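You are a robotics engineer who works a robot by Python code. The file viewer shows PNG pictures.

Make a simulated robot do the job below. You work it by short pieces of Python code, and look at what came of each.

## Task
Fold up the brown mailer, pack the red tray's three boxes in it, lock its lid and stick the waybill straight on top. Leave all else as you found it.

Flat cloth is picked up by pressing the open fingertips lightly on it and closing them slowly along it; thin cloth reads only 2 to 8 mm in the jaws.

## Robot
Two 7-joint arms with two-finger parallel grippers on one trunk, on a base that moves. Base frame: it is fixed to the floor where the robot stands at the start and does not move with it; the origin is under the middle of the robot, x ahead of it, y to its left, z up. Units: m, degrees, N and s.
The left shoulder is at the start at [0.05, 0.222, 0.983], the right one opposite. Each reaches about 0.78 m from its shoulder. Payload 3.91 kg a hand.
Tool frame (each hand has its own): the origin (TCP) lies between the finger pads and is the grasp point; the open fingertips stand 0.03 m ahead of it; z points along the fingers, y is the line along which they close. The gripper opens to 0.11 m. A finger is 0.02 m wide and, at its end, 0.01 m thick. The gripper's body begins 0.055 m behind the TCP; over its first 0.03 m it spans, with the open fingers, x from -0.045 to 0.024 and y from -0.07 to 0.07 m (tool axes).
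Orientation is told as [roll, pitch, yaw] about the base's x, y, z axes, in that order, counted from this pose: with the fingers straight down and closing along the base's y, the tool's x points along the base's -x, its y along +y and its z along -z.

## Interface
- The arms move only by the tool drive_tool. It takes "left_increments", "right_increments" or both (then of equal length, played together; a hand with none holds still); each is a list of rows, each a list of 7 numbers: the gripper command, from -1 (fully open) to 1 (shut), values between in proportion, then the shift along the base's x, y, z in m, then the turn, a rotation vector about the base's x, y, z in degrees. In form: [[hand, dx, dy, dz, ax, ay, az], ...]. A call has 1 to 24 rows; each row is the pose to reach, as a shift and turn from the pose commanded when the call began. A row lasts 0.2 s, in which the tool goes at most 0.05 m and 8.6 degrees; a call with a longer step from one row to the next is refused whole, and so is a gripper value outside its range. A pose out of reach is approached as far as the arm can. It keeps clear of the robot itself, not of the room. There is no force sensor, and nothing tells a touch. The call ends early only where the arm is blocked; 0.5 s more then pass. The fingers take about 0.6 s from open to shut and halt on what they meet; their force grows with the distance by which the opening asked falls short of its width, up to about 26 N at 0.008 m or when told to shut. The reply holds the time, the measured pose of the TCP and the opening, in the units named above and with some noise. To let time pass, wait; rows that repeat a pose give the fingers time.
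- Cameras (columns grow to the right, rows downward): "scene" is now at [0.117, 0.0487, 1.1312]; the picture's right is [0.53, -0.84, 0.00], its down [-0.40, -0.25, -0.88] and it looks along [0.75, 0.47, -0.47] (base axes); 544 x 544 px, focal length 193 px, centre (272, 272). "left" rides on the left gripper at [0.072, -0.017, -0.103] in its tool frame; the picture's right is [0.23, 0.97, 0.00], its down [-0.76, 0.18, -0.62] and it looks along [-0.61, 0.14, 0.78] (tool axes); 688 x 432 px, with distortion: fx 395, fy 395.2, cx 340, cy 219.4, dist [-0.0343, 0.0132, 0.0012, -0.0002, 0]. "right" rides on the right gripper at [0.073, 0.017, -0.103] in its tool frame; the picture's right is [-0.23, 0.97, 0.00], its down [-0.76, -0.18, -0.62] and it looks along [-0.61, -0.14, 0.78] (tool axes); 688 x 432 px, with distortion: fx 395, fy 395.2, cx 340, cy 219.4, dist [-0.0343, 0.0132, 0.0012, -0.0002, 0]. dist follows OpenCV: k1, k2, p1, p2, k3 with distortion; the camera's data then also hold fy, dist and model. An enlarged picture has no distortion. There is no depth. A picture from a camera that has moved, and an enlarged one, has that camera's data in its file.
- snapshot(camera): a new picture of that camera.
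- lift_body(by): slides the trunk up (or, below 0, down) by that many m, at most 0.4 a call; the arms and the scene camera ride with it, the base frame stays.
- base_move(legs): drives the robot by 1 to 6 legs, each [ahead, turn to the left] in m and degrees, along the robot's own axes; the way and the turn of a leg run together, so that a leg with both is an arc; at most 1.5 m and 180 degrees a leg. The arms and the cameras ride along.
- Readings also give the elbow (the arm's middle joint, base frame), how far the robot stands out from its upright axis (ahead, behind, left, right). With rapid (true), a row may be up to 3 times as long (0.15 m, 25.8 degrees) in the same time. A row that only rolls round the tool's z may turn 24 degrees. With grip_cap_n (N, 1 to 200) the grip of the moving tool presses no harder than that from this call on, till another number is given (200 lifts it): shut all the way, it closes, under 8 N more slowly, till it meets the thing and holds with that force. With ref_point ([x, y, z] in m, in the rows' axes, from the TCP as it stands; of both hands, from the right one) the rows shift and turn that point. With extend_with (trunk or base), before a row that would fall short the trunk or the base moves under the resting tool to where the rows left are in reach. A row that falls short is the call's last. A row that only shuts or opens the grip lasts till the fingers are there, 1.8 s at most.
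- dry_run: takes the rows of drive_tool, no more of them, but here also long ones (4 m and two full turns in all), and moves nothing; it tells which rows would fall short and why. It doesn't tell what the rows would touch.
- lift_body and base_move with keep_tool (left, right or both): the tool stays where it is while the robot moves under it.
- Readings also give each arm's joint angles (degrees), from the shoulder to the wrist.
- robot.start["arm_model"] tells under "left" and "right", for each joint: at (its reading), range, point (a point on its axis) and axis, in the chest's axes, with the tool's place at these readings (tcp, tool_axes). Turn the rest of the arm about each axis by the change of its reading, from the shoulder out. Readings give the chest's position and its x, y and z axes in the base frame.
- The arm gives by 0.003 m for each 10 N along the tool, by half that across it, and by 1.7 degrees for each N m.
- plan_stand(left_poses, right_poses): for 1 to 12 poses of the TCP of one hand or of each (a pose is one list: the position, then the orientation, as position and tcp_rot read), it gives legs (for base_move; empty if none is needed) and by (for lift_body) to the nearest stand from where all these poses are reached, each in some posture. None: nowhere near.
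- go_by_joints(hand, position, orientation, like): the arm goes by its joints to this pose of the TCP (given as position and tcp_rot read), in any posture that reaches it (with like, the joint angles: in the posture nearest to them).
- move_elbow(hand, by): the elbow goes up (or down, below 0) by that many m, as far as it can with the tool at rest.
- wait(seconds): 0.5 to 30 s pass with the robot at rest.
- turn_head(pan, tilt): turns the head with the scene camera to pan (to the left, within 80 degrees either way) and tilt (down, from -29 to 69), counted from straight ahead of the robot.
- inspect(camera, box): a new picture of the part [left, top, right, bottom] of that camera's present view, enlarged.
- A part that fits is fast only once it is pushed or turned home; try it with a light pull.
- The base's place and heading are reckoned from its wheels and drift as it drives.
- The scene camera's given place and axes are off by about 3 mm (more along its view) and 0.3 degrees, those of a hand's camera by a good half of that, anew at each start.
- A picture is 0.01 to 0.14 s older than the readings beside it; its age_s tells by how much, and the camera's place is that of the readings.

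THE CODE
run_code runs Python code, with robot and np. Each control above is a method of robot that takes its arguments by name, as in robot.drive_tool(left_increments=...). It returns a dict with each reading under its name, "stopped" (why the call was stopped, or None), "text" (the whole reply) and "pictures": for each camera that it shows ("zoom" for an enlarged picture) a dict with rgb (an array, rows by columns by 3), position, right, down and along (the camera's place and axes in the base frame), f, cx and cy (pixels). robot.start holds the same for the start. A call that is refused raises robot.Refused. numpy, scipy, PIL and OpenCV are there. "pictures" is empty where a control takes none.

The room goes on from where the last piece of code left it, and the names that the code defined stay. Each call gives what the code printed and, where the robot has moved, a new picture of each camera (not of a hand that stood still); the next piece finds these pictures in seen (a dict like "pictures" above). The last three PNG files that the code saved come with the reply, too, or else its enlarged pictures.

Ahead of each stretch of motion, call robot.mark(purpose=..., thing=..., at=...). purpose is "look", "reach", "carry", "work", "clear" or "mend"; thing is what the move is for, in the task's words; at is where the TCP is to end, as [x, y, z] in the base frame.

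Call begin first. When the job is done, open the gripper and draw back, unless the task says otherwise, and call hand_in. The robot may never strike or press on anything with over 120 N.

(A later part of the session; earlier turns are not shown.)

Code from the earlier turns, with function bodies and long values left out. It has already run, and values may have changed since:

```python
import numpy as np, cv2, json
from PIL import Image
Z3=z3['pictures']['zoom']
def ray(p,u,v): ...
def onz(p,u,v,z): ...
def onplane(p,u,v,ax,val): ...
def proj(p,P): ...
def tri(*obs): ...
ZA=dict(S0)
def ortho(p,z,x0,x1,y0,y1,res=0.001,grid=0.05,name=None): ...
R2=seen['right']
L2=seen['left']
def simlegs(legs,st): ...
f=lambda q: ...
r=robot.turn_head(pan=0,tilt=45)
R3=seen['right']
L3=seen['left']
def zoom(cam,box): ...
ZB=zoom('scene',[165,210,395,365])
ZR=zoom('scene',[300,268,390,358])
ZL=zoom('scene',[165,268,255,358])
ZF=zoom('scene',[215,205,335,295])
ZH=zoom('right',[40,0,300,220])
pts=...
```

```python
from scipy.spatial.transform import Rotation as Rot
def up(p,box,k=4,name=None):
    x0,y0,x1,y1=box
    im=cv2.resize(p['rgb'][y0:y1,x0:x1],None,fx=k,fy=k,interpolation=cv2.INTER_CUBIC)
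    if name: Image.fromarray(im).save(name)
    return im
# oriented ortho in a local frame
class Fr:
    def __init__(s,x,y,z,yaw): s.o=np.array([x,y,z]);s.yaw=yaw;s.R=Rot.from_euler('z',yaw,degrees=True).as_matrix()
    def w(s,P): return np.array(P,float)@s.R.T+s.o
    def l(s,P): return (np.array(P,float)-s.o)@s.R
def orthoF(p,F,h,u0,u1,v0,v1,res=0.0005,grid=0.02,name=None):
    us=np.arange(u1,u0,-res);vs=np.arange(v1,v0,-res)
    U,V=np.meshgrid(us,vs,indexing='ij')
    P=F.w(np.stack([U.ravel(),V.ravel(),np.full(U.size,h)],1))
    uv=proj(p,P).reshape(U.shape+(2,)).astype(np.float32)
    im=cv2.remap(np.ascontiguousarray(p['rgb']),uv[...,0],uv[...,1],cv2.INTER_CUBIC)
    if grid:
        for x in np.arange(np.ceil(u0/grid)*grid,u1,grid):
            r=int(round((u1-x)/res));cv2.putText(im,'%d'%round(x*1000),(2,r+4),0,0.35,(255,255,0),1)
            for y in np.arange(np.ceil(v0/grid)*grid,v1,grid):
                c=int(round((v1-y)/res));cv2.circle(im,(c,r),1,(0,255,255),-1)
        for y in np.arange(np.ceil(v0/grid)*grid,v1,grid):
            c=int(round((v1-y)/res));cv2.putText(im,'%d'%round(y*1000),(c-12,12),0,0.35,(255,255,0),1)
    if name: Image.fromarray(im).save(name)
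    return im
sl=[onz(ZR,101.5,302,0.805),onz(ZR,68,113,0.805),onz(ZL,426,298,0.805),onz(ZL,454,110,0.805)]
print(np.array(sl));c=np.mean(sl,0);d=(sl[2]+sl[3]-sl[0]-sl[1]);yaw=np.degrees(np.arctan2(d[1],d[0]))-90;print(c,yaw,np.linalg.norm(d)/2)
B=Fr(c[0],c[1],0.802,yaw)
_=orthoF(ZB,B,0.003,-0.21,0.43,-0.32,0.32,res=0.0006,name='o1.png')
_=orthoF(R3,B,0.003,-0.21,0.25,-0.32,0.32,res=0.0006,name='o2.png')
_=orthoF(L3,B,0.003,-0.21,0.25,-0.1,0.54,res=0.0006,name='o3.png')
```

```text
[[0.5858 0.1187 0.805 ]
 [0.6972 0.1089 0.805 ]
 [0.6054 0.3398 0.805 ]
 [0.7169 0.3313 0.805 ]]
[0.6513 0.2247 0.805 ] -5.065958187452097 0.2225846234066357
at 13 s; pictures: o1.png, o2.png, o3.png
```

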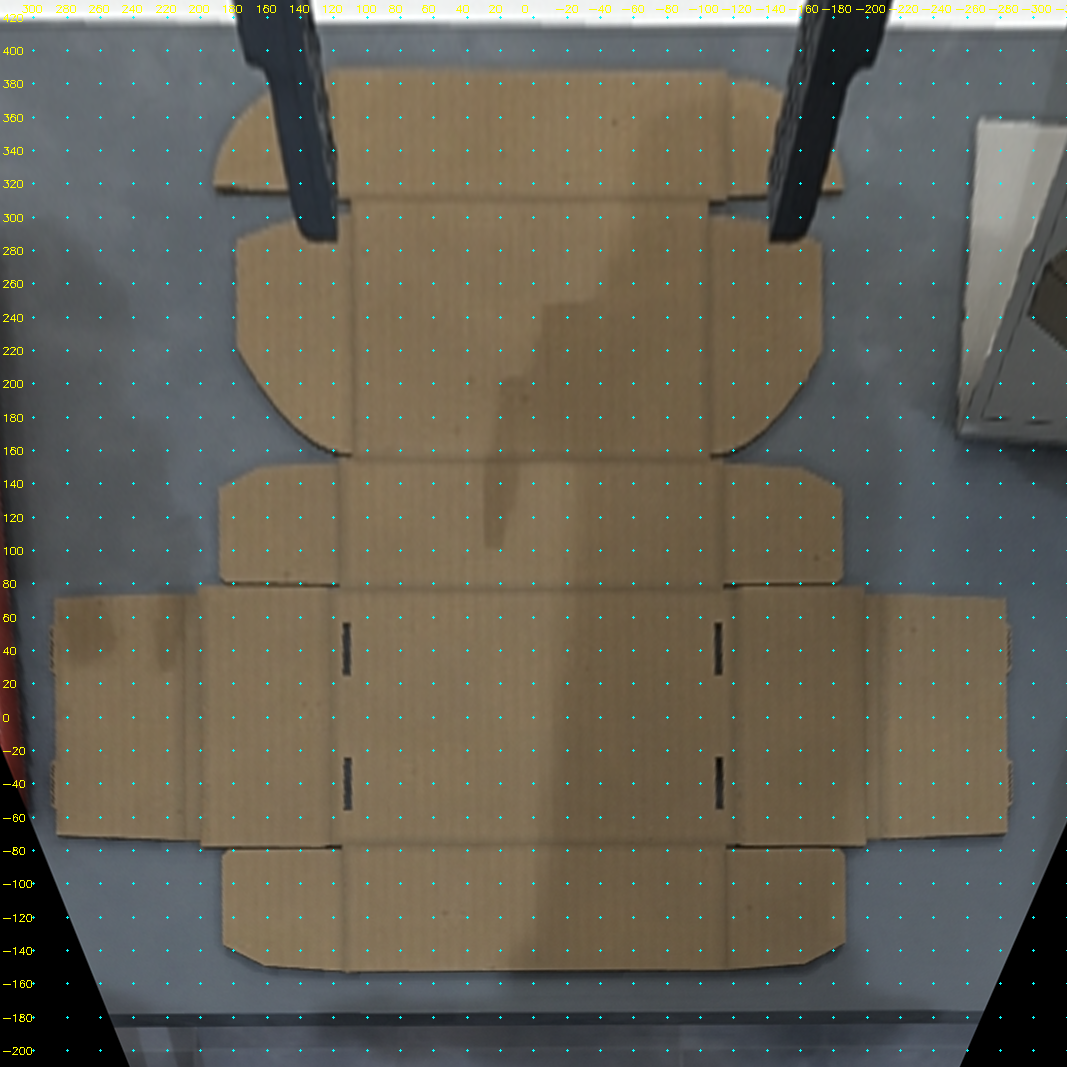

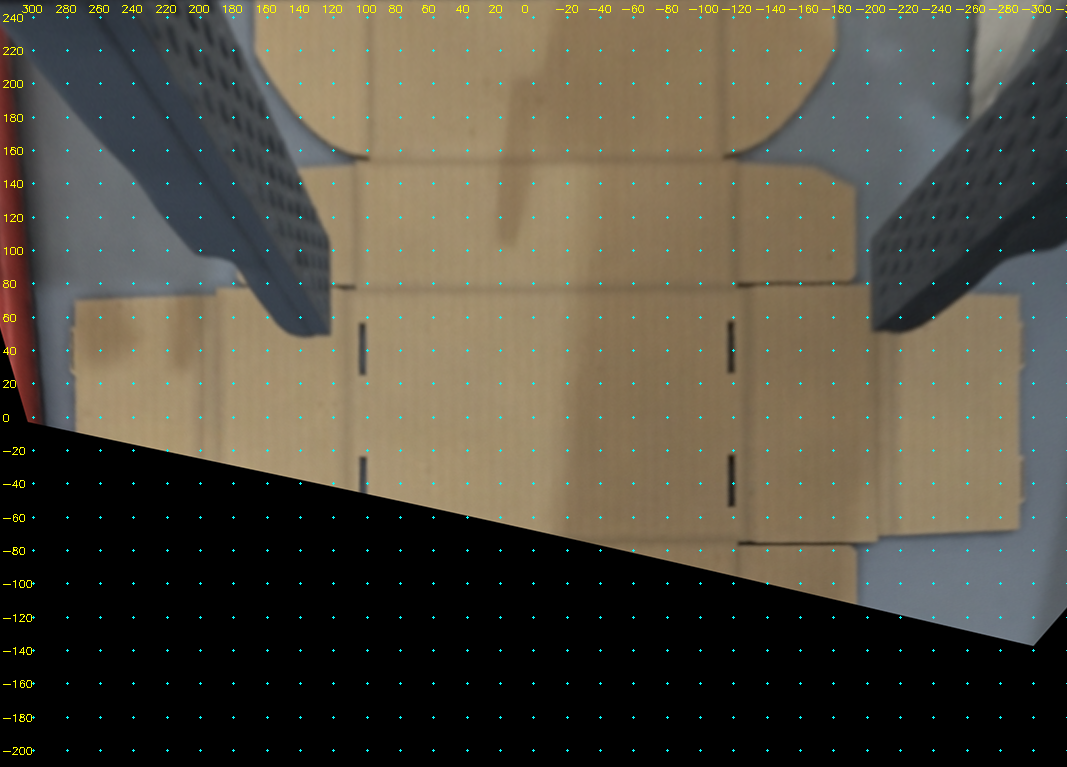

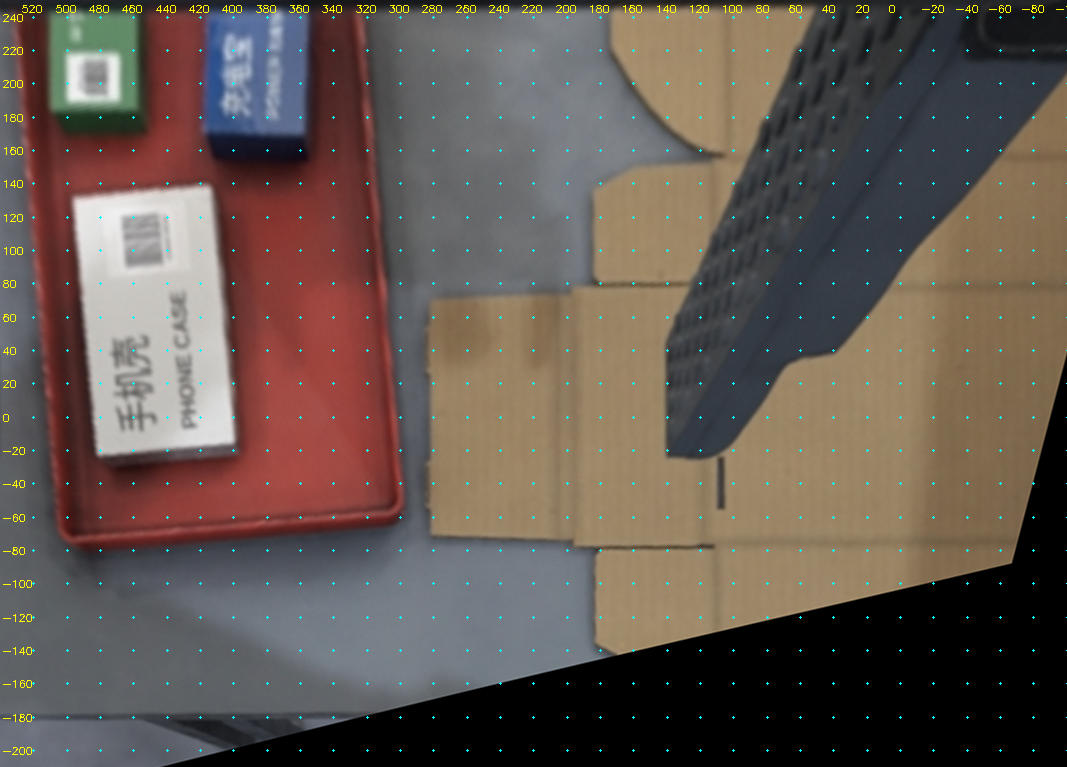

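```python
R0m=np.diag([-1.,1,-1])
def rpy2R(rpy): return Rot.from_euler('xyz',rpy,degrees=True).as_matrix()@R0m
def R2rpy(R): return Rot.from_matrix(R@R0m).as_euler('xyz',degrees=True)
ST=r
def pose(h,st=None):
    st=st or ST
    return np.array(st[h+'_position']),rpy2R(st[h+'_tcp_rot'])
def draw(p,lines,name=None,col=(0,255,0),k=2,im=None):
    if im is None: im=cv2.resize(np.ascontiguousarray(p['rgb']),None,fx=k,fy=k,interpolation=cv2.INTER_CUBIC)
    for L in lines:
        L=np.array(L);
        if len(L)>1: L=np.concatenate([np.linspace(L[i],L[i+1],8) for i in range(len(L)-1)])
        dz=(L-np.array(p['position']))@np.array(p['along'])
        if (dz<0.01).any(): continue
        uv=((proj(p,L)+0.5)*k-0.5)
        if np.abs(uv).max()>2e4: continue
        if len(L)==1: cv2.circle(im,tuple(int(round(a)) for a in uv[0]),3,col,1)
        else: cv2.polylines(im,[np.round(uv*16).astype(np.int32)],False,col,1,cv2.LINE_AA,4)
    if name: Image.fromarray(im).save(name)
    return im
def fingerlines(P,R,g):
    out=[]
    for s in(1,-1):
        y=s*g/2;y2=s*(g/2+0.01)
        out.append([P+R@np.array(a) for a in [(-.01,y,-.03),(-.01,y,.03),(.01,y,.03),(.01,y,-.03)]])
        out.append([P+R@np.array(a) for a in [(-.01,y,.03),(-.01,y2,.03),(.01,y2,.03),(.01,y,.03)]])
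    return out
P,R=pose('right')
_=draw(ZF,fingerlines(P,R,0.11),'o1.png')
_=draw(R3,fingerlines(P,R,0.11),'o2.png')
P,R=pose('left')
_=draw(L3,fingerlines(P,R,0.11),'o3.png')
```

```text
at 13 s; pictures: o1.png, o2.png, o3.png
```

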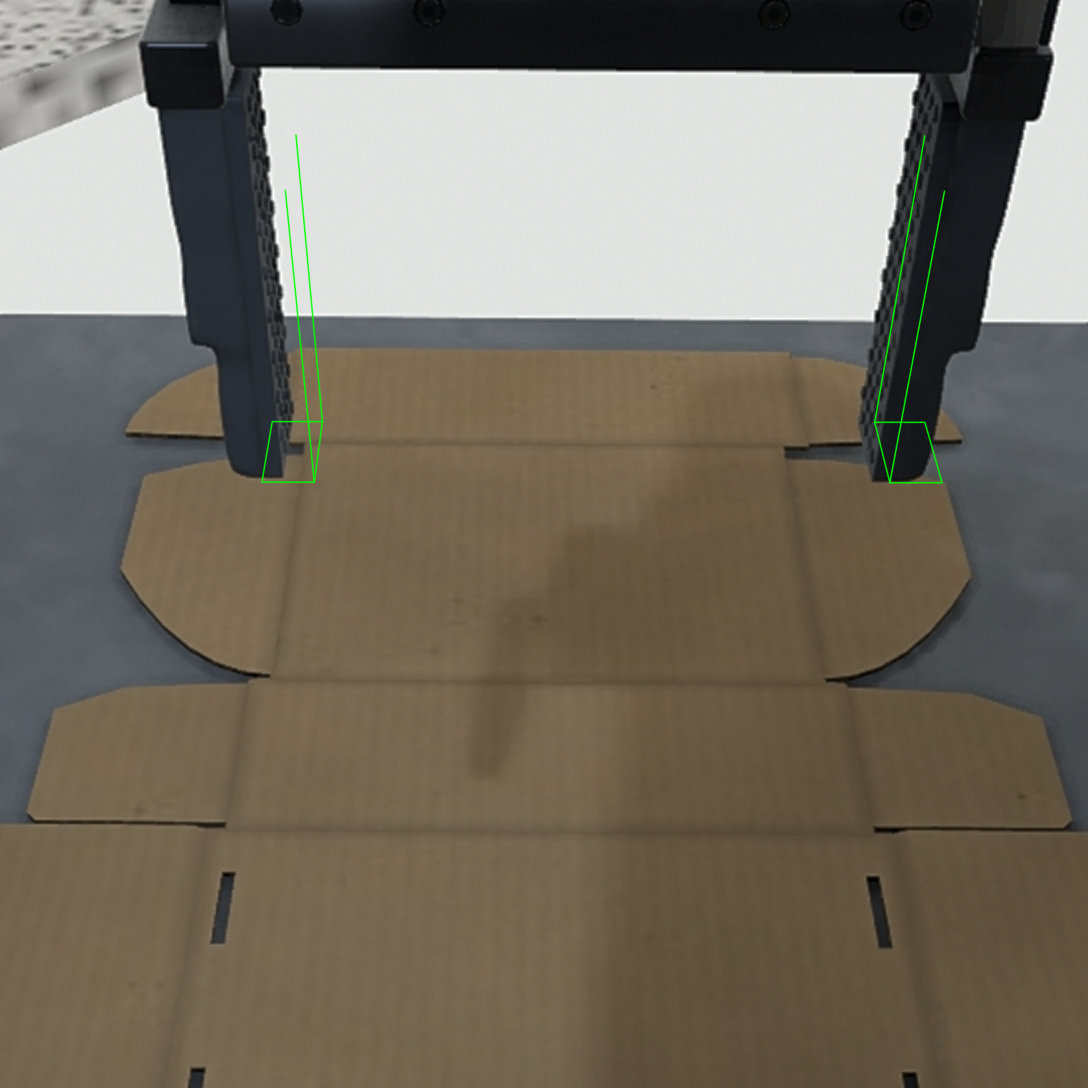

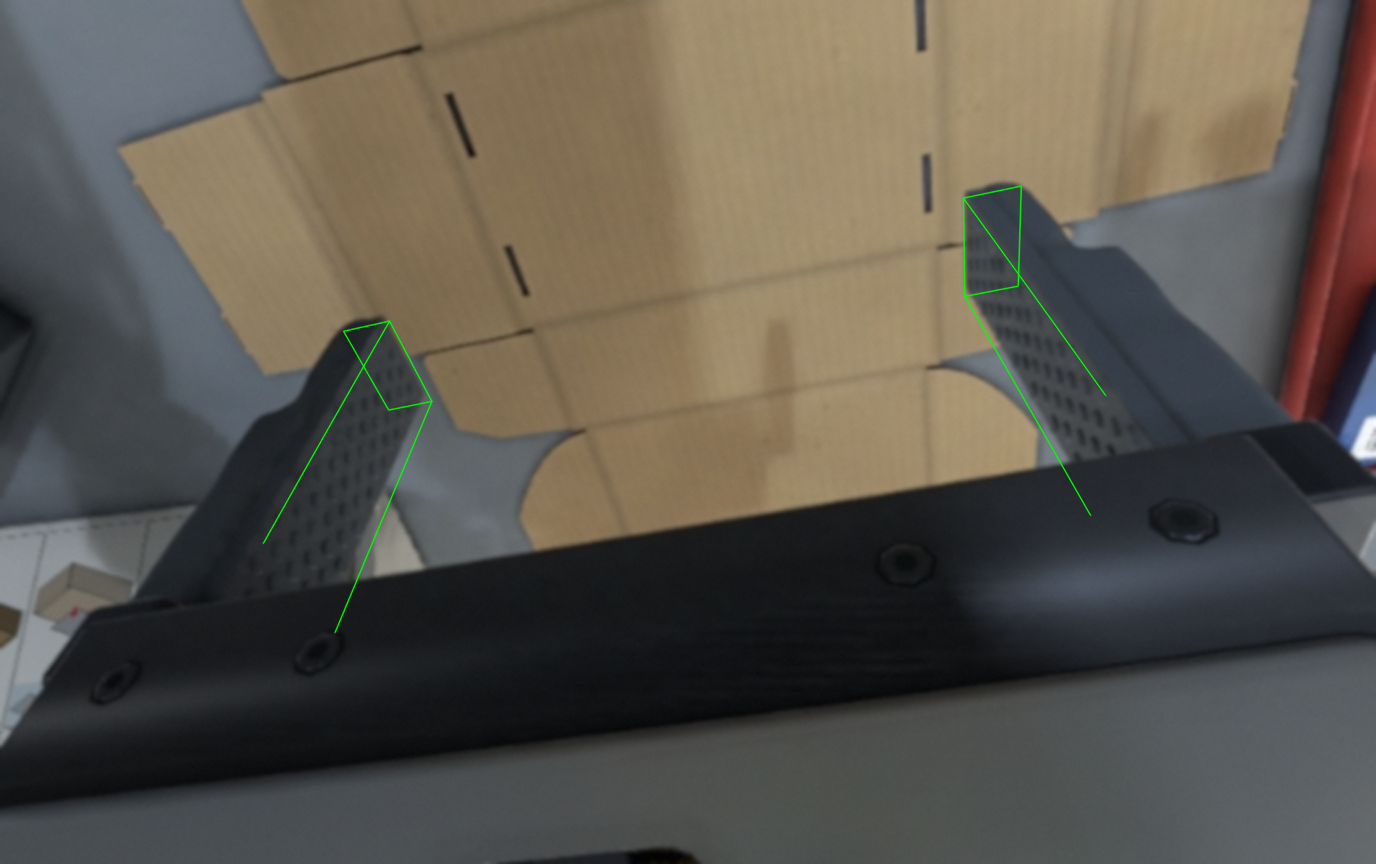

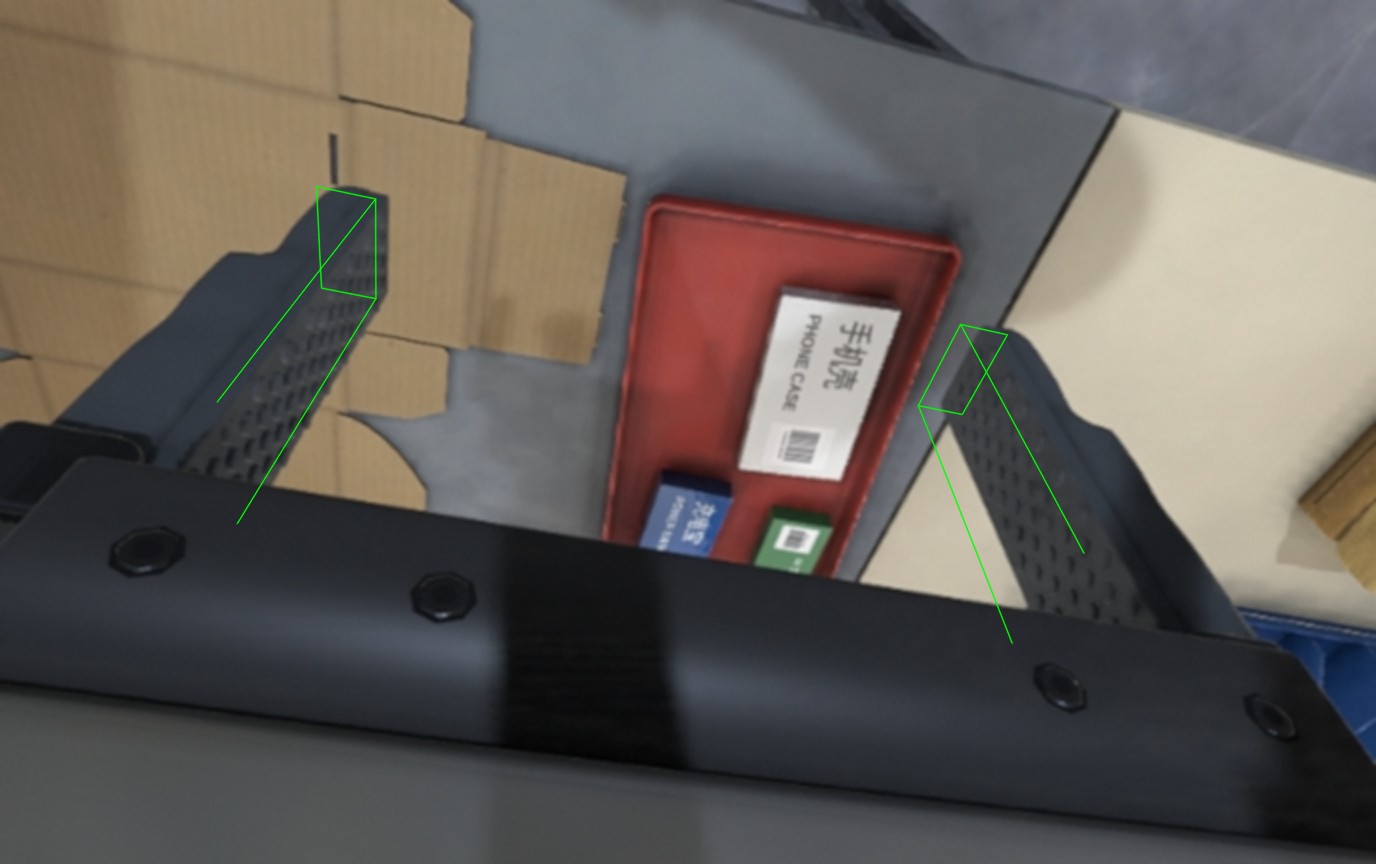

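```python
from scipy import ndimage as ndi
from scipy.optimize import least_squares
SL=[(-0.0405,-0.1113),(0.0405,-0.1113),(-0.0405,0.1113),(0.0405,0.1113)]
def findslot(p,F,uv,h=0.003,du=0.028,dv=0.016):
    res=0.00025
    im=orthoF(p,F,h,uv[0]-du,uv[0]+du,uv[1]-dv,uv[1]+dv,res=res,grid=0).astype(float)
    g=im[...,0]-0.3*im[...,2];bg=np.median(g);mn=np.percentile(g,0.7)
    m=g<(bg+mn)/2
    lab,n=ndi.label(m)
    best=None
    for i in range(1,n+1):
        rr,cc=np.nonzero(lab==i)
        Lh=(rr.max()-rr.min())*res;W=(cc.max()-cc.min())*res
        if 0.026<Lh<0.036 and W<0.009 and rr.min()>0 and rr.max()<m.shape[0]-1:
            best=(uv[0]+du-(rr.max()+rr.min())/2*res,uv[1]+dv-cc.mean()*res,Lh)
    if best is None: return None
    return proj(p,F.w([best[0],best[1],h]))[0],best
ZC=json.load(open('pics/006_zoom.json'));print(ZC.keys())
def loadpic(n):
    d=json.load(open('pics/%s.json'%n));d={k:(np.array(v) if isinstance(v,list) else v) for k,v in d.items()};d['rgb']=np.array(Image.open('pics/%s.png'%n).convert('RGB'));return d
ZC=loadpic('006_zoom')
views={'ZR':(ZR,'s',0),'ZL':(ZL,'s',0),'R3':(R3,'r',0),'L3':(L3,'l',0),'ZA':(ZA,'s',1),'ZC':(ZC,'s',1),'Z3':(Z3,'s',1),'R2':(R2,'r',1),'L2':(L2,'l',1)}
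obs=[]
for k,(p,c,e) in views.items():
    for i,s in enumerate(SL):
        try: o=findslot(p,B,s,du=0.04,dv=0.022)
        except Exception as ex: o=None
        if o is not None: obs.append((k,i,o[0]));print(k,i,o[0].round(1),np.round(o[1],4))
```

```text
dict_keys(['position', 'right', 'down', 'along', 'f', 'cx', 'cy', 'age_s'])
ZR 0 [ 97.  271.6] [-0.04   -0.1117  0.0315]
ZR 1 [ 71.8 135.9] [ 0.0406 -0.1111  0.0312]
ZL 2 [429.5 268.3] [-0.0402  0.1112  0.0315]
ZL 3 [450.6 132.8] [0.0406 0.1118 0.0318]
R3 0 [229.9  62.5] [-0.0382 -0.1187  0.031 ]
R3 1 [258.1 135.2] [ 0.0419 -0.1183  0.0308]
R3 3 [463.2  91.5] [0.0408 0.1028 0.0305]
L3 2 [166.4  79.4] [-0.0396  0.1077  0.0302]
ZA 0 [307.4 275.6] [-0.0484 -0.1144  0.0312]
ZA 1 [331.5 241.7] [ 0.0312 -0.1139  0.031 ]
ZA 2 [131.3 210. ] [-0.0476  0.109   0.0308]
ZA 3 [165.6 186.9] [0.0326 0.1092 0.0318]
ZC 0 [316.1 388.3] [-0.0485 -0.1146  0.031 ]
ZC 1 [364.4 320.6] [ 0.0311 -0.1142  0.0308]
ZC 3 [ 32.4 211.1] [0.0322 0.1087 0.03  ]
Z3 2 [174.2 309.9] [-0.0392  0.1158  0.0315]
Z3 3 [217.6 268.5] [0.0429 0.1166 0.0312]
R2 0 [481.1 167.6] [-0.0429 -0.1218  0.0298]
R2 1 [476.3 220.9] [ 0.0371 -0.1219  0.0278]
L2 0 [182.  198.8] [-0.0412 -0.1154  0.031 ]
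L2 2 [326.3 234.7] [-0.0414  0.108   0.0312]
at 13 s; pictures: none, as the robot has not moved
```

```python
CAL={'s':np.zeros(6),'r':np.zeros(6),'l':np.zeros(6)}
def corr(p,c,cal=None):
    q=dict(p);x=(cal or CAL)[c]
    A=np.stack([p['right'],p['down'],p['along']],1)
    u_,_,vt=np.linalg.svd(A);A=u_@vt
    q['position']=np.array(p['position'])+A@x[:3]
    A2=A@Rot.from_rotvec(x[3:]).as_matrix()
    q['right'],q['down'],q['along']=A2.T
    return q
Pr,Rr=pose('right');Pl,Rl=pose('left')
fobs=[(ZF,'s',Pr+Rr@np.array([.01,.055,.03]),(283/2-.25,477/2-.25)),(ZF,'s',Pr+Rr@np.array([.01,-.055,.03]),(874/2-.25,481/2-.25)),
 (R3,'r',Pr+Rr@np.array([.01,-.055,.03]),(388/2-.25,319/2-.25)),(R3,'r',Pr+Rr@np.array([.01,.055,.03]),(965/2-.25,194/2-.25)),
 (L3,'l',Pl+Rl@np.array([.01,-.055,.03]),(388/2-.25,196/2-.25)),(L3,'l',Pl+Rl@np.array([.01,.055,.03]),(984/2-.25,325/2-.25))]
def res(x):
    cal={'s':x[0:6],'r':x[6:12],'l':x[12:18]}
    F0=Fr(*x[18:22]);F1=Fr(x[18]+x[22],x[19]+x[23],x[20],x[21]+x[24]);su,sv=x[25:27]
    out=[]
    for k,i,uv in obs:
        p,c,e=views[k];F=F1 if e else F0
        X=F.w([np.sign(SL[i][0])*su,np.sign(SL[i][1])*sv,0.003]);q=corr(p,c,cal)
        d=np.linalg.norm(X-q['position'])
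        out+=list((proj(q,X)[0]-uv)/p['f']*d/0.0008)
    for p,c,X,uv in fobs:
        q=corr(p,c,cal);d=np.linalg.norm(X-q['position'])
        out+=list((proj(q,X)[0]-uv)/p['f']*d/0.0008)
    out+=list(x[0:3]/[.003,.003,.005])+list(x[3:6]/np.radians(.3))
    for j in(6,12): out+=list(x[j:j+3]/[.0018,.0018,.003])+list(x[j+3:j+6]/np.radians(.18))
    out+=list(x[22:24]/0.01)+[x[24]/0.5]
    return np.array(out)
x0=np.r_[np.zeros(18),B.o,B.yaw,0,0,0,0.0405,0.1113]
sol=least_squares(res,x0,x_scale=np.r_[np.ones(21)*1e-3,0.1,1e-3,1e-3,.1,1e-3,1e-3])
x=sol.x;print(x[:18].reshape(3,6));print(x[18:]);print(res(x).round(1))
cov=np.linalg.inv(sol.jac.T@sol.jac);print(np.sqrt(np.diag(cov))[18:])
```

```text
[[ 0.002  -0.0003  0.0028 -0.0018  0.0085 -0.0053]
 [-0.0005  0.0006 -0.0009 -0.0003  0.0032  0.0008]
 [-0.003  -0.0003  0.0026  0.0016 -0.0008  0.0004]]
[ 0.6534  0.2171  0.7988 -4.7854 -0.0016  0.0007 -0.228   0.0405  0.1118]
[-0.1 -0.4 -0.1 -0.4 -0.3 -0.4 -0.3 -0.6 -0.4 -0.3 -0.4 -0.3 -0.2 -0.3  0.  -0.3  0.2  0.4  0.4  0.4  0.3  0.1  0.3  0.2 -0.1  0.2  0.   0.2 -0.  -0.2  0.1
  0.3 -0.   0.4  0.7  0.5  0.7  0.3 -0.   0.   0.2 -0.   1.2 -0.2 -1.5 -0.1  0.6 -0.2 -1.1  0.4 -0.1  0.3 -0.8 -0.   0.7 -0.1  0.6 -0.4  1.6 -1.  -0.3  0.3
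 -0.3 -0.1  1.   0.3 -1.7 -0.2  0.9  0.5 -0.3  0.1 -0.2  0.1 -0.5]
[0.0011 0.0007 0.0016 0.1666 0.0012 0.001  0.2158 0.0003 0.0004]
at 13 s; pictures: none, as the robot has not moved
```

```python
CAL={'s':x[0:6].copy(),'r':x[6:12].copy(),'l':x[12:18].copy()}
B=Fr(0.6534,0.2171,0.7995,-4.79)
from scipy.spatial.transform import Slerp
from scipy.interpolate import PchipInterpolator
def ori(yaw=0,lu=0,lv=0,F=None):
    F=F or B
    return F.R@Rot.from_euler('y',lu,degrees=True).as_matrix()@Rot.from_euler('x',-lv,degrees=True).as_matrix()@Rot.from_euler('z',yaw,degrees=True).as_matrix()@R0m
def W(p,R,g,tp=(0,0,0.03),F=None):
    """waypoint: tool point tp at local point p; g = opening in m"""
    F=F or B
    return (F.w(p)-R@np.array(tp,float),R,g)
CMD={}
def sync(h,g=None):
    P,R=pose(h);CMD[h]=(P,R,CMD[h][2] if g is None else g)
sync('left',0.11);sync('right',0.11)
def g2c(g): return float(np.clip(1-2*g/0.11,-1,1))
def path(h,wps,v=0.04,w=7.5,n=None,start=None,smooth=True,ease=True):
    """rows of absolute poses through waypoints; v m/row, w deg/row"""
    pts=[start or CMD[h]]+list(wps)
    vs=v if np.ndim(v) else [v]*len(wps)
    T=[0]
    for a,b,vv in zip(pts[:-1],pts[1:],vs):
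        ang=np.degrees(Rot.from_matrix(b[1]@a[1].T).magnitude())
        T.append(T[-1]+max(np.linalg.norm(b[0]-a[0])/vv,ang/w,abs(b[2]-a[2])/0.035,1e-3))
    T=np.array(T);P=np.array([p[0] for p in pts]);G=np.array([p[2] for p in pts])
    S=Slerp(T,Rot.from_matrix([p[1] for p in pts]))
    fP=PchipInterpolator(T,P) if (smooth and len(pts)>2) else (lambda t:np.stack([np.interp(t,T,P[:,i]) for i in range(3)],-1))
    N=n or max(1,int(np.ceil(T[-1]-1e-6)))
    while True:
        t=np.arange(1,N+1)/N*T[-1];t[-1]=T[-1]
        rows=[(p,r_,g) for p,r_,g in zip(fP(t),S(t).as_matrix(),np.interp(t,T,G))]
        al=[pts[0]]+rows
        ok=all(np.linalg.norm(b[0]-a[0])<0.0495 and np.degrees(Rot.from_matrix(b[1]@a[1].T).magnitude())<8.5 for a,b in zip(al[:-1],al[1:]))
        if ok: return rows
        N+=1
def inc(h,rows,c=None):
    c=c or CMD[h]
    return [[g2c(g)]+[float(a) for a in p-c[0]]+[float(a) for a in Rot.from_matrix(R@c[1].T).as_rotvec(degrees=True)] for p,R,g in rows]
def report(hs=('left','right')):
    for h in hs:
        P,R=pose(h);c=CMD[h]
        print(h,'tip(box mm)',(B.l(P+R@[0,0,.03])*1000).round(1),'err(box mm)',((P-c[0])@B.R*1000).round(1),'rot err',(Rot.from_matrix(R@c[1].T).as_rotvec(degrees=True)@B.R).round(1),'gap',ST[h+'_finger_gap'],'q',ST[h+'_joint angles'])
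def go(left=None,right=None,quiet=False,**kw):
    global ST
    d={h:list(r_) for h,r_ in(('left',left),('right',right)) if r_}
    N=max(len(r_) for r_ in d.values())
    for h in d: d[h]+= [d[h][-1]]*(N-len(d[h]))
    nch=int(np.ceil(N/24));sz=int(np.ceil(N/nch))
    for i in range(0,N,sz):
        a={h+'_increments':inc(h,d[h][i:i+sz]) for h in d}
        ST=robot.drive_tool(**a,**kw)
        for h in d: CMD[h]=d[h][i:i+sz][-1]
        if ST['stopped']:
            print('STOPPED',ST['stopped']);print(ST['text']);report(tuple(d));return False
        extra=[l for l in ST['text'].split('\n') if l.split(':')[0] not in KN]
        if extra: print(extra)
    if not quiet: report()
    return True
KN=[l.split(':')[0] for l in ST['text'].split('\n')]
def dry(left=None,right=None):
    d={h:list(r_) for h,r_ in(('left',left),('right',right)) if r_}
    N=max(len(r_) for r_ in d.values())
    for h in d:
        d[h]+= [d[h][-1]]*(N-len(d[h]))
        if N>24: d[h]=[d[h][int(round(i))] for i in np.linspace(0,N-1,24)]
    r_=robot.dry_run(**{h+'_increments':inc(h,d[h]) for h in d});print(r_['text']);return r_
def mark(purpose,thing,wp): robot.mark(purpose=purpose,thing=thing,at=[round(float(a),4) for a in wp[0]])
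def cam(n,box=None):
    c={'scene':'s','left':'l','right':'r'}[n]
    p=robot.inspect(camera=n,box=box)['pictures']['zoom'] if box else robot.snapshot(camera=n)['pictures'][n]
    return corr(p,c)
RL=ori(0,0,15);RRh=ori(-90,-4,0)
print(B.R.T@RRh)
# near finger of the right hand: which side?
nearS=-1 if (B.R.T@RRh)[0,1]>0 else 1
NP=(0,nearS*0.055,0.03)
wl=[W([0.0,0.15,0.12],RL,0.0),W([0.005,0.092,0.02],RL,0.0)]
wr=[W([-0.15,-0.085,0.12],ori(-80,-4,0),0.11,NP),W([-0.160,-0.093,0.018],RRh,0.11,NP)]
pl=path('left',wl,v=[0.04,0.025]);pr=path('right',wr,v=[0.04,0.025]);print(len(pl),len(pr))
_=dry(pl,pr)
```

```text
[[-0.      0.9976  0.0698]
 [ 1.      0.      0.    ]
 [-0.      0.0698 -0.9976]]
14 15
left hand would fall short: row 10, 11, 12, 13, 14, 15 (row 10: joint 1, 2 at its end (1 is at the shoulder); short by 0.006 m and 0.0 degrees; another posture of the arm reaches the last pose; with extend_with the robot looks for a place from which the rows are in reach)
at 13 s; pictures: scene
```

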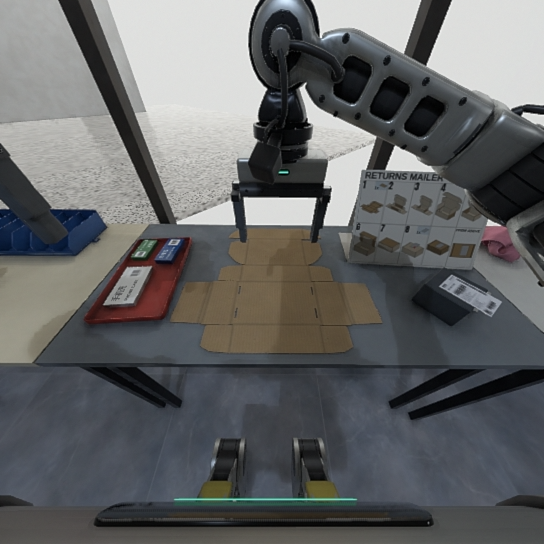

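```python
AM=robot.start['arm_model']
def fk(h,q,st=None,full=False):
    st=st or ST;m=AM[h];T=np.eye(4);pts=[]
    for i in range(7):
        a=np.array(m['axis'][i]);a=a/np.linalg.norm(a);p=np.array(m['point'][i])
        pts.append((T@np.r_[p,1])[:3])
        Ti=np.eye(4);Ti[:3,:3]=Rot.from_rotvec(a*np.radians(q[i]-m['at'][i])).as_matrix();Ti[:3,3]=p-Ti[:3,:3]@p
        T=T@Ti
    C=np.array(st['chest axes']).T;c=np.array(st['chest position'])
    P=c+C@(T@np.r_[m['tcp'],1])[:3];R=C@T[:3,:3]@np.array(m['tool_axes']).T
    if full: return P,R,np.array([c+C@p for p in pts])
    return P,R
for h in('left','right'):
    P,R,J=fk(h,ST[h+'_joint angles'],full=True);print(P,pose(h)[0],R2rpy(R),J[3],ST[h+'_elbow'])
LIM=np.array(AM['left']['range'])
def ik(h,P,R,q0,wq=1e-4,st=None):
    q0=np.array(q0,float)
    def f(q):
        p,r_=fk(h,q,st);return np.r_[(p-P)*10,Rot.from_matrix(r_@R.T).as_rotvec(),(q-q0)*wq]
    s=least_squares(f,np.clip(q0,LIM[:,0]+1.1,LIM[:,1]-1.1),bounds=(LIM[:,0]+1,LIM[:,1]-1),max_nfev=60)
    e=f(s.x);return s.x,np.linalg.norm(e[:3])/10,np.degrees(np.linalg.norm(e[3:6]))
for q0 in ([60,20,60,80,60,80,-90],[60,20,-60,80,60,80,-90],[60,20,60,80,-60,80,-90],[40,40,-40,60,-60,60,-120],[98,15,-73,92,-80,108,-99]):
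    for wp in wl:
        q,e,er=ik('left',wp[0],wp[1],q0);print(q.round(0),round(e,4),round(er,1),B.l(fk('left',q,full=True)[2][3]))
q=ST['right_joint angles']
for wp in pr: q,e,er=ik('right',wp[0],wp[1],q)
print(q.round(0),e,er,B.l(fk('right',q,full=True)[2][3]))
```

```text
[0.5038 0.5295 1.176 ] [0.5036 0.5279 1.1767] [-0.002  -0.0823 -4.5353] [0.3089 0.7346 1.308 ] [0.3069, 0.7335, 1.3073]
[0.5931 0.226  1.0956] [0.5929 0.2244 1.0945] [-0.0338 -0.023  -4.6264] [ 0.5075 -0.0333  1.1922] [0.5107, -0.0335, 1.1923]
[ 26. -22.   3. 114. 163. 114. 171.] 0.0169 26.5 [-0.2742  0.1294  0.1056]
[ 27. -22.  -0.  92. 163. 114. 171.] 0.0112 15.9 [-0.2703  0.1286  0.1083]
[  95.   43.  -99.   97.  -78.   72. -128.] 0.0 0.0 [-0.1841  0.4275  0.3608]
[  76.   32.  -92.   90.  -93.   68. -124.] 0.0001 0.0 [-0.1601  0.3808  0.2813]
[  50.   26.  -34.   97. -115.  113. -132.] 0.0 0.0 [-0.1945  0.3594  0.1832]
[  44.   19.  -42.   90. -126.  100. -135.] 0.0 0.0 [-0.208   0.3241  0.1471]
[  68.   39.  -62.   97.  -96.   93. -127.] 0.0 0.0 [-0.188   0.4144  0.262 ]
[  61.   30.  -70.   90. -106.   82. -126.] 0.0 0.0 [-0.1778  0.3722  0.2217]
[  78.   42.  -75.   97.  -90.   85. -126.] 0.0 0.0 [-0.1861  0.4251  0.2989]
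[  70.   32.  -83.   90.  -98.   74. -124.] 0.0 0.0 [-0.1666  0.3798  0.2575]
[  73.   39.  -92.  119. -112.   85.   -8.] 1.4175583586305945e-07 0.0002207608082189999 [-0.1792 -0.3742  0.27  ]
at 13 s; pictures: none, as the robot has not moved
```

```python
w0=W([-0.01,0.19,0.14],RL,0.11)
mark('reach','brown mailer (to hold its floor)',w0)
ST=robot.go_by_joints(hand='left',position=[float(a) for a in w0[0]],orientation=[float(a) for a in R2rpy(w0[1])],like=[85,45,-85,100,-82,80,-127])
print(ST['stopped']);CMD['left']=w0;report()
pl=path('left',[W([0.003,0.11,0.06],RL,0.03),wl[1]],v=[0.02,0.012]);pr=path('right',wr,v=[0.04,0.025]);print(len(pl),len(pr))
_=dry(pl,pr)
```

```text
None
left tip(box mm) [ -9.2 190.  139. ] err(box mm) [ 0.8  0.1 -1. ] rot err [-0.1  0.1  0.3] gap 0.1103 q [84.6, 49.8, -81.3, 100.6, -82.9, 83.5, -129.8]
right tip(box mm) [-60.8   2.4 264.8] err(box mm) [ 0.1  0.1 -0.2] rot err [0. 0. 0.] gap 0.1099 q [98.2, 14.8, -73.2, 92.7, -80.7, 108.4, -99.5]
10 15
every row is in reach
at 17 s; pictures: scene, left
```

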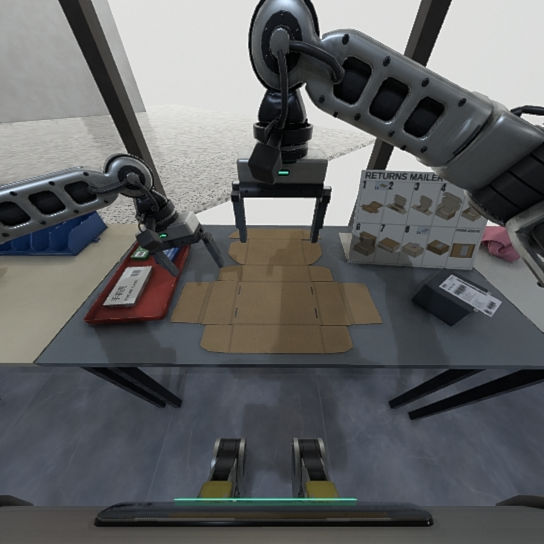

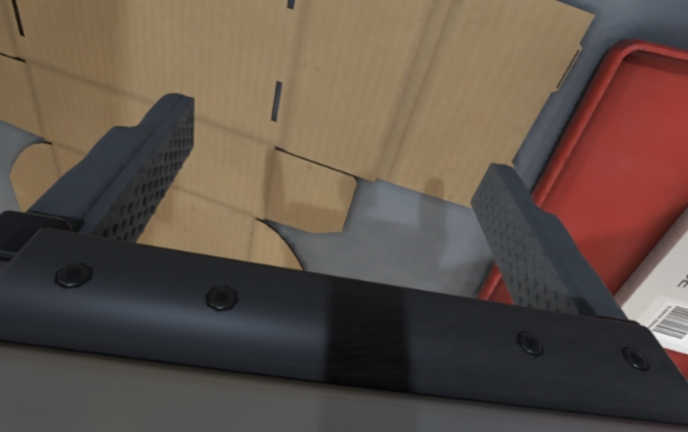

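```python
L4=corr(seen['left'],'l')
wl=[W([0.003,0.11,0.06],RL,0.03),W([0.005,0.092,0.012],RL,0.0)]
wr=[W([-0.15,-0.085,0.12],ori(-80,-4,0),0.11,NP),W([-0.160,-0.093,0.012],RRh,0.11,NP)]
pr=path('right',wr,v=[0.04,0.025]);pl=path('left',wl,n=len(pr))
mark('reach','front wall of the brown mailer',wr[-1])
go(pl,pr)
```

```text
["left joints allow a turn about the tool's z of: [40.0, -300.0]", "right joints allow a turn about the tool's z of: [200.0, -170.0]"]
left tip(box mm) [ 4.  91.8 11. ] err(box mm) [-0.8 -0.3 -1. ] rot err [ 0.1  0.3 -0.2] gap 0.0 q [73.2, 31.7, -88.9, 89.0, -95.6, 69.7, -124.4]
right tip(box mm) [-106.8  -93.4   15.2] err(box mm) [-1.5 -0.3 -0.7] rot err [-0.1  0.3 -0.1] gap 0.1099 q [81.0, 37.3, -102.8, 118.9, -109.1, 77.5, -4.8]
at 21 s; pictures: scene, right, left
```

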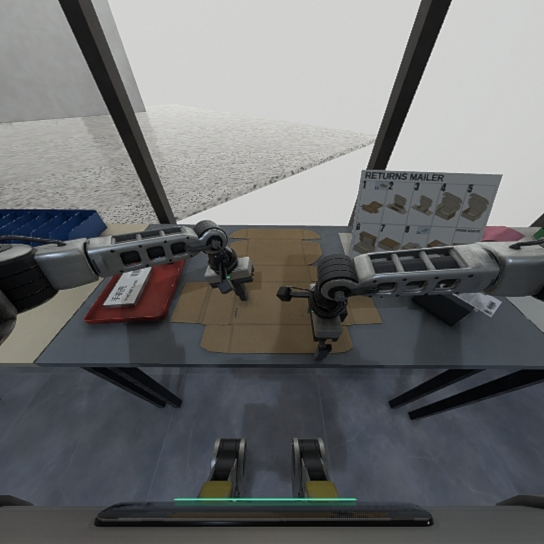

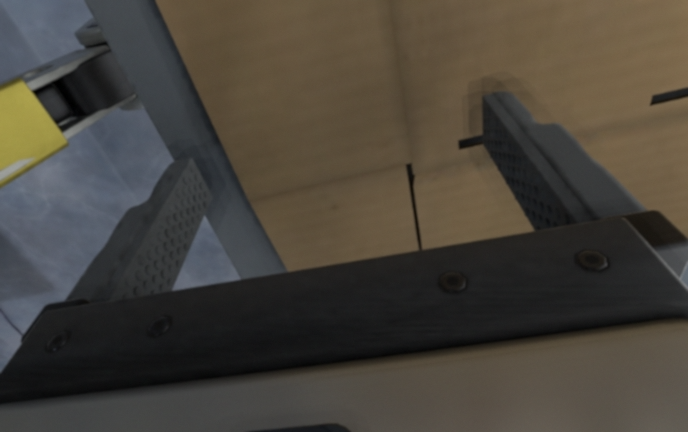

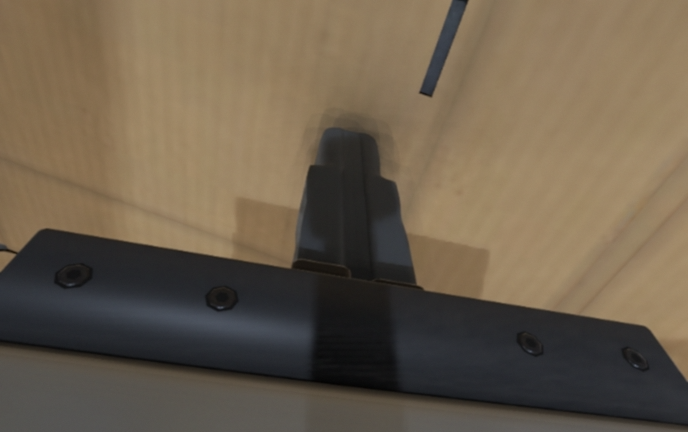

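```python
TH=0.003
def Hm(pt,axis,ang):
    T=np.eye(4);T[:3,:3]=Rot.from_rotvec(np.array(axis,float)*np.radians(ang)).as_matrix();pt=np.array(pt,float);T[:3,3]=pt-T[:3,:3]@pt;return T
HZ=1.5
def model(A,F=None,hz=None,hh=3.0):
    """panel outlines in world coordinates; A: dict of fold angles"""
    F=F or B;hz=HZ if hz is None else hz;g=lambda k:A.get(k,0)
    Pn={};T={}
    I=np.eye(4)
    T['base']=I;Pn['base']=[(-76,-122),(-76,122),(76,122),(76,-122)]
    T['front']=Hm((-76,0,hz),(0,1,0),g('front'));Pn['front']=[(-76,-114),(-152,-114),(-152,114),(-76,114)]
    T['back']=Hm((76,0,hz),(0,-1,0),g('back'));Pn['back']=[(76,-114),(154,-114),(154,114),(76,114)]
    T['lid']=T['back']@Hm((154,0,hz),(0,-1,0),g('lid'));Pn['lid']=[(154,-106),(310,-106),(310,106),(154,106)]
    T['flap']=T['lid']@Hm((310,0,hz),(0,-1,0),g('flap'));Pn['flap']=[(310,-117),(387,-117),(387,117),(310,117)]
    for s,n in((1,'L'),(-1,'R')):
        ax=(s,0,0);m=lambda L:[(a,s*b) for a,b in L]
        T['fe'+n]=T['front']@Hm((0,s*114,hz),ax,g('fe'+n));Pn['fe'+n]=m([(-79,114),(-79,185),(-82,188),(-137,188),(-149,163),(-152,114)])
        T['be'+n]=T['back']@Hm((0,s*114,hz),ax,g('be'+n));Pn['be'+n]=m([(79,114),(79,185),(82,188),(137,188),(149,163),(152,114)])
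        T['out'+n]=Hm((0,s*122,hz),ax,g('out'+n));Pn['out'+n]=m([(-77.5,122),(-77.5,199),(77.5,199),(77.5,122)])
        T['top'+n]=T['out'+n]@Hm((0,s*199,hz),ax,g('top'+n));Pn['top'+n]=m([(-73.5,199),(-73.5,209.5),(73.5,209.5),(73.5,199)])
        T['in'+n]=T['top'+n]@Hm((0,s*209.5,hz),ax,g('in'+n));Pn['in'+n]=m([(-73.5,209.5),(-71,285),(-54,285),(-54,288),(-27,288),(-27,285),(27,285),(27,288),(54,288),(54,285),(71,285),(73.5,209.5)])
        T['dust'+n]=T['lid']@Hm((0,s*106,hz),ax,g('dust'+n));Pn['dust'+n]=m([(157,106),(160,122),(171,140),(193,159),(221,175),(285,175),(295,150),(302,106)])
        T['lock'+n]=T['flap']@Hm((0,s*117,hz),ax,g('lock'+n));Pn['lock'+n]=m([(315,117)]+[(315+71*np.sin(a),117+71*np.cos(a)) for a in np.radians(np.arange(0,91,15))])
        for t,k in((1,'b'),(-1,'f')):
            T['slot'+n+k]=I;Pn['slot'+n+k]=m([(t*25,109.5),(t*56,109.5),(t*56,114),(t*25,114)])
    out={}
    for k in Pn:
        Q=np.array([(a,b,hh,1) for a,b in Pn[k]+Pn[k][:1]],float)@T[k].T
        out[k]=F.w(Q[:,:3]/1000)
    model.T=T
    return out
def show(n,A,name,box=None,k=2,F=None,only=None,p=None):
    p=p or cam(n,box);M=model(A,F)
    im=draw(p,[v for kk,v in M.items() if only is None or kk in only],k=k)
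    for h in('left','right'):
        P,R=pose(h);im=draw(p,fingerlines(P,R,ST[h+'_finger_gap']),col=(255,0,255),k=k,im=im)
    Image.fromarray(im).save(name);return p
R5=show('right',{},'o1.png');L5=show('left',{},'o2.png');S5=show('scene',{},'o3.png',box=[165,190,395,420])
```

```text
at 21 s; pictures: o1.png, o2.png, o3.png
```

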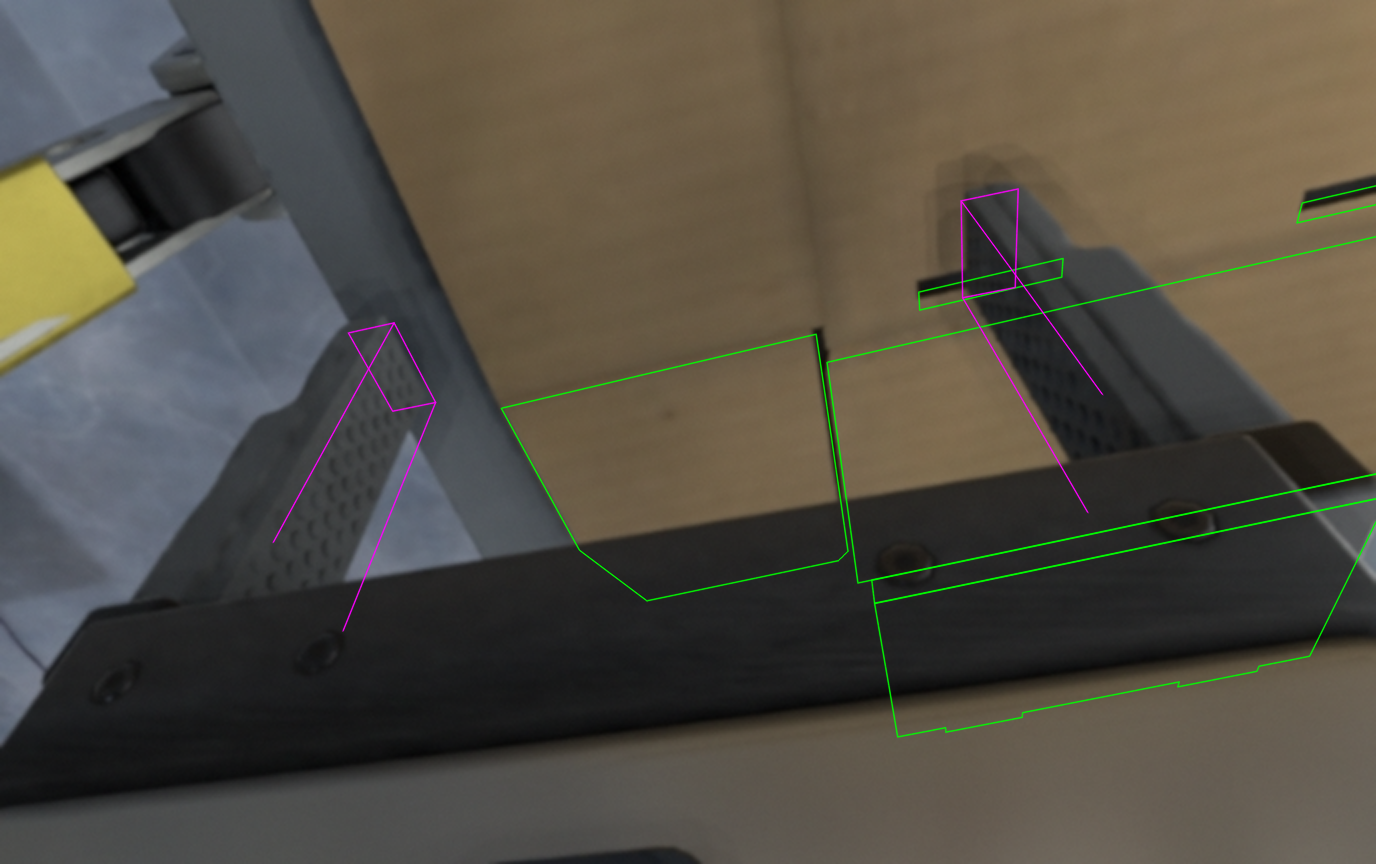

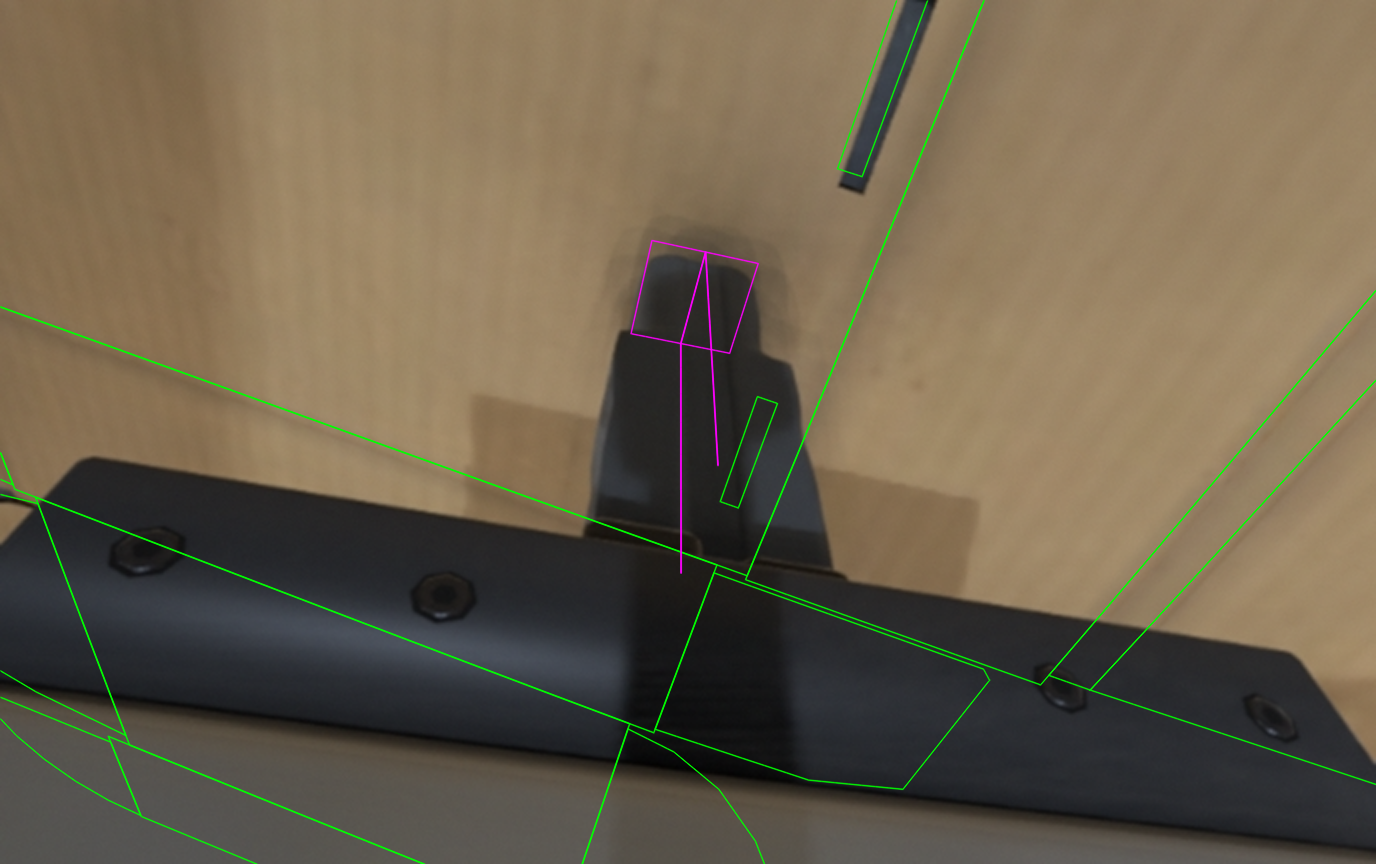

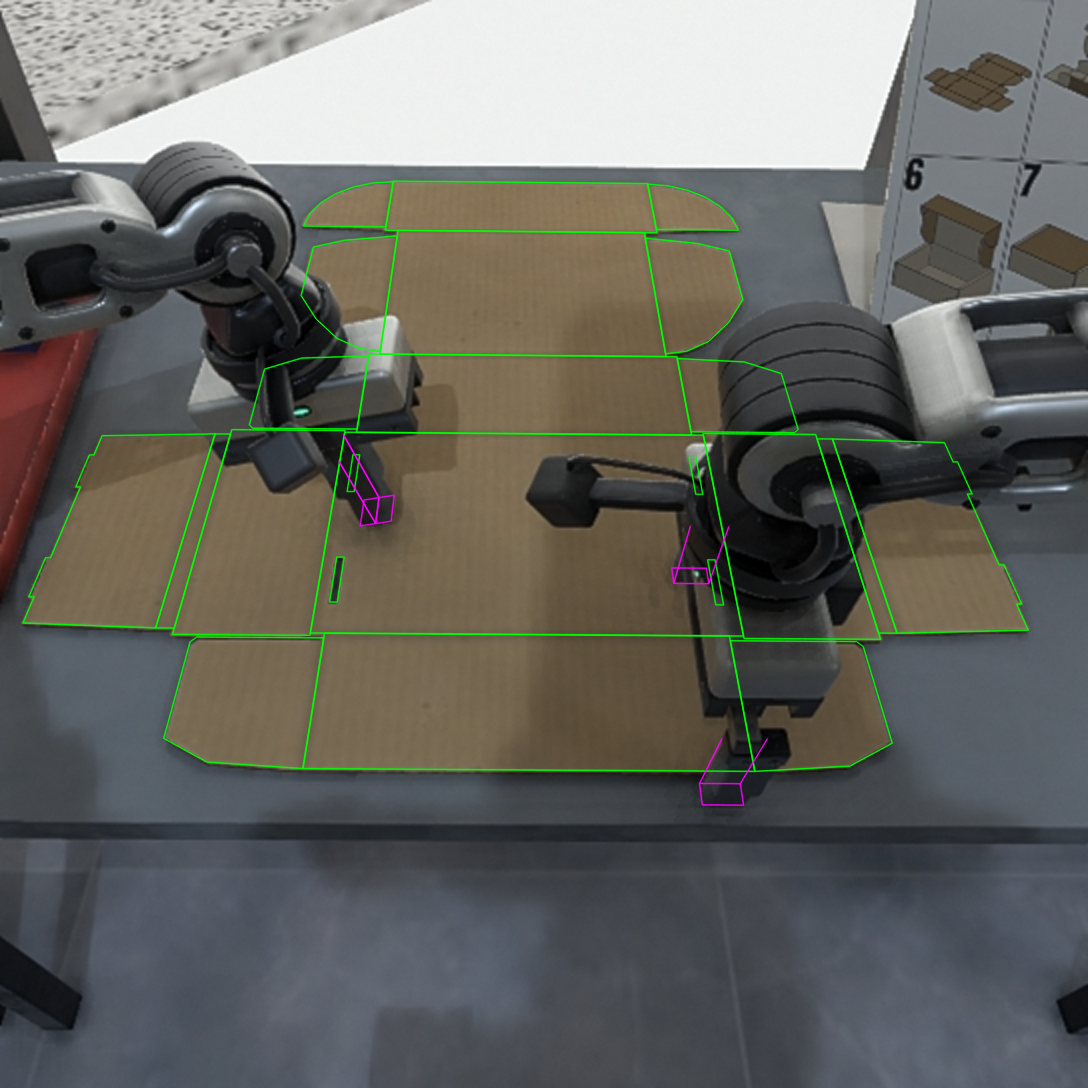

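```python
KN+=["left joints allow a turn about the tool's z of","right joints allow a turn about the tool's z of"]
a=W([0.005,0.092,0.0005],RL,0.0);b=W([-0.157,-0.093,0.0],RRh,0.11,NP)
mark('work','hold the mailer floor; finger to the front wall edge',b)
go(path('left',[a],n=3),path('right',[b],n=3))
```

```text
left tip(box mm) [ 3.3 91.6  4.4] err(box mm) [-1.5 -0.4  3.9] rot err [ 0.   0.3 -0.2] gap 0.0 q [72.5, 31.2, -89.1, 87.9, -96.0, 69.0, -125.0]
right tip(box mm) [-102.7  -91.5    5. ] err(box mm) [-0.5  1.5  1.1] rot err [-0.1  0.2 -0. ] gap 0.1099 q [79.8, 36.5, -103.4, 117.0, -110.3, 76.5, -5.4]
at 21 s; pictures: scene, right, left
```

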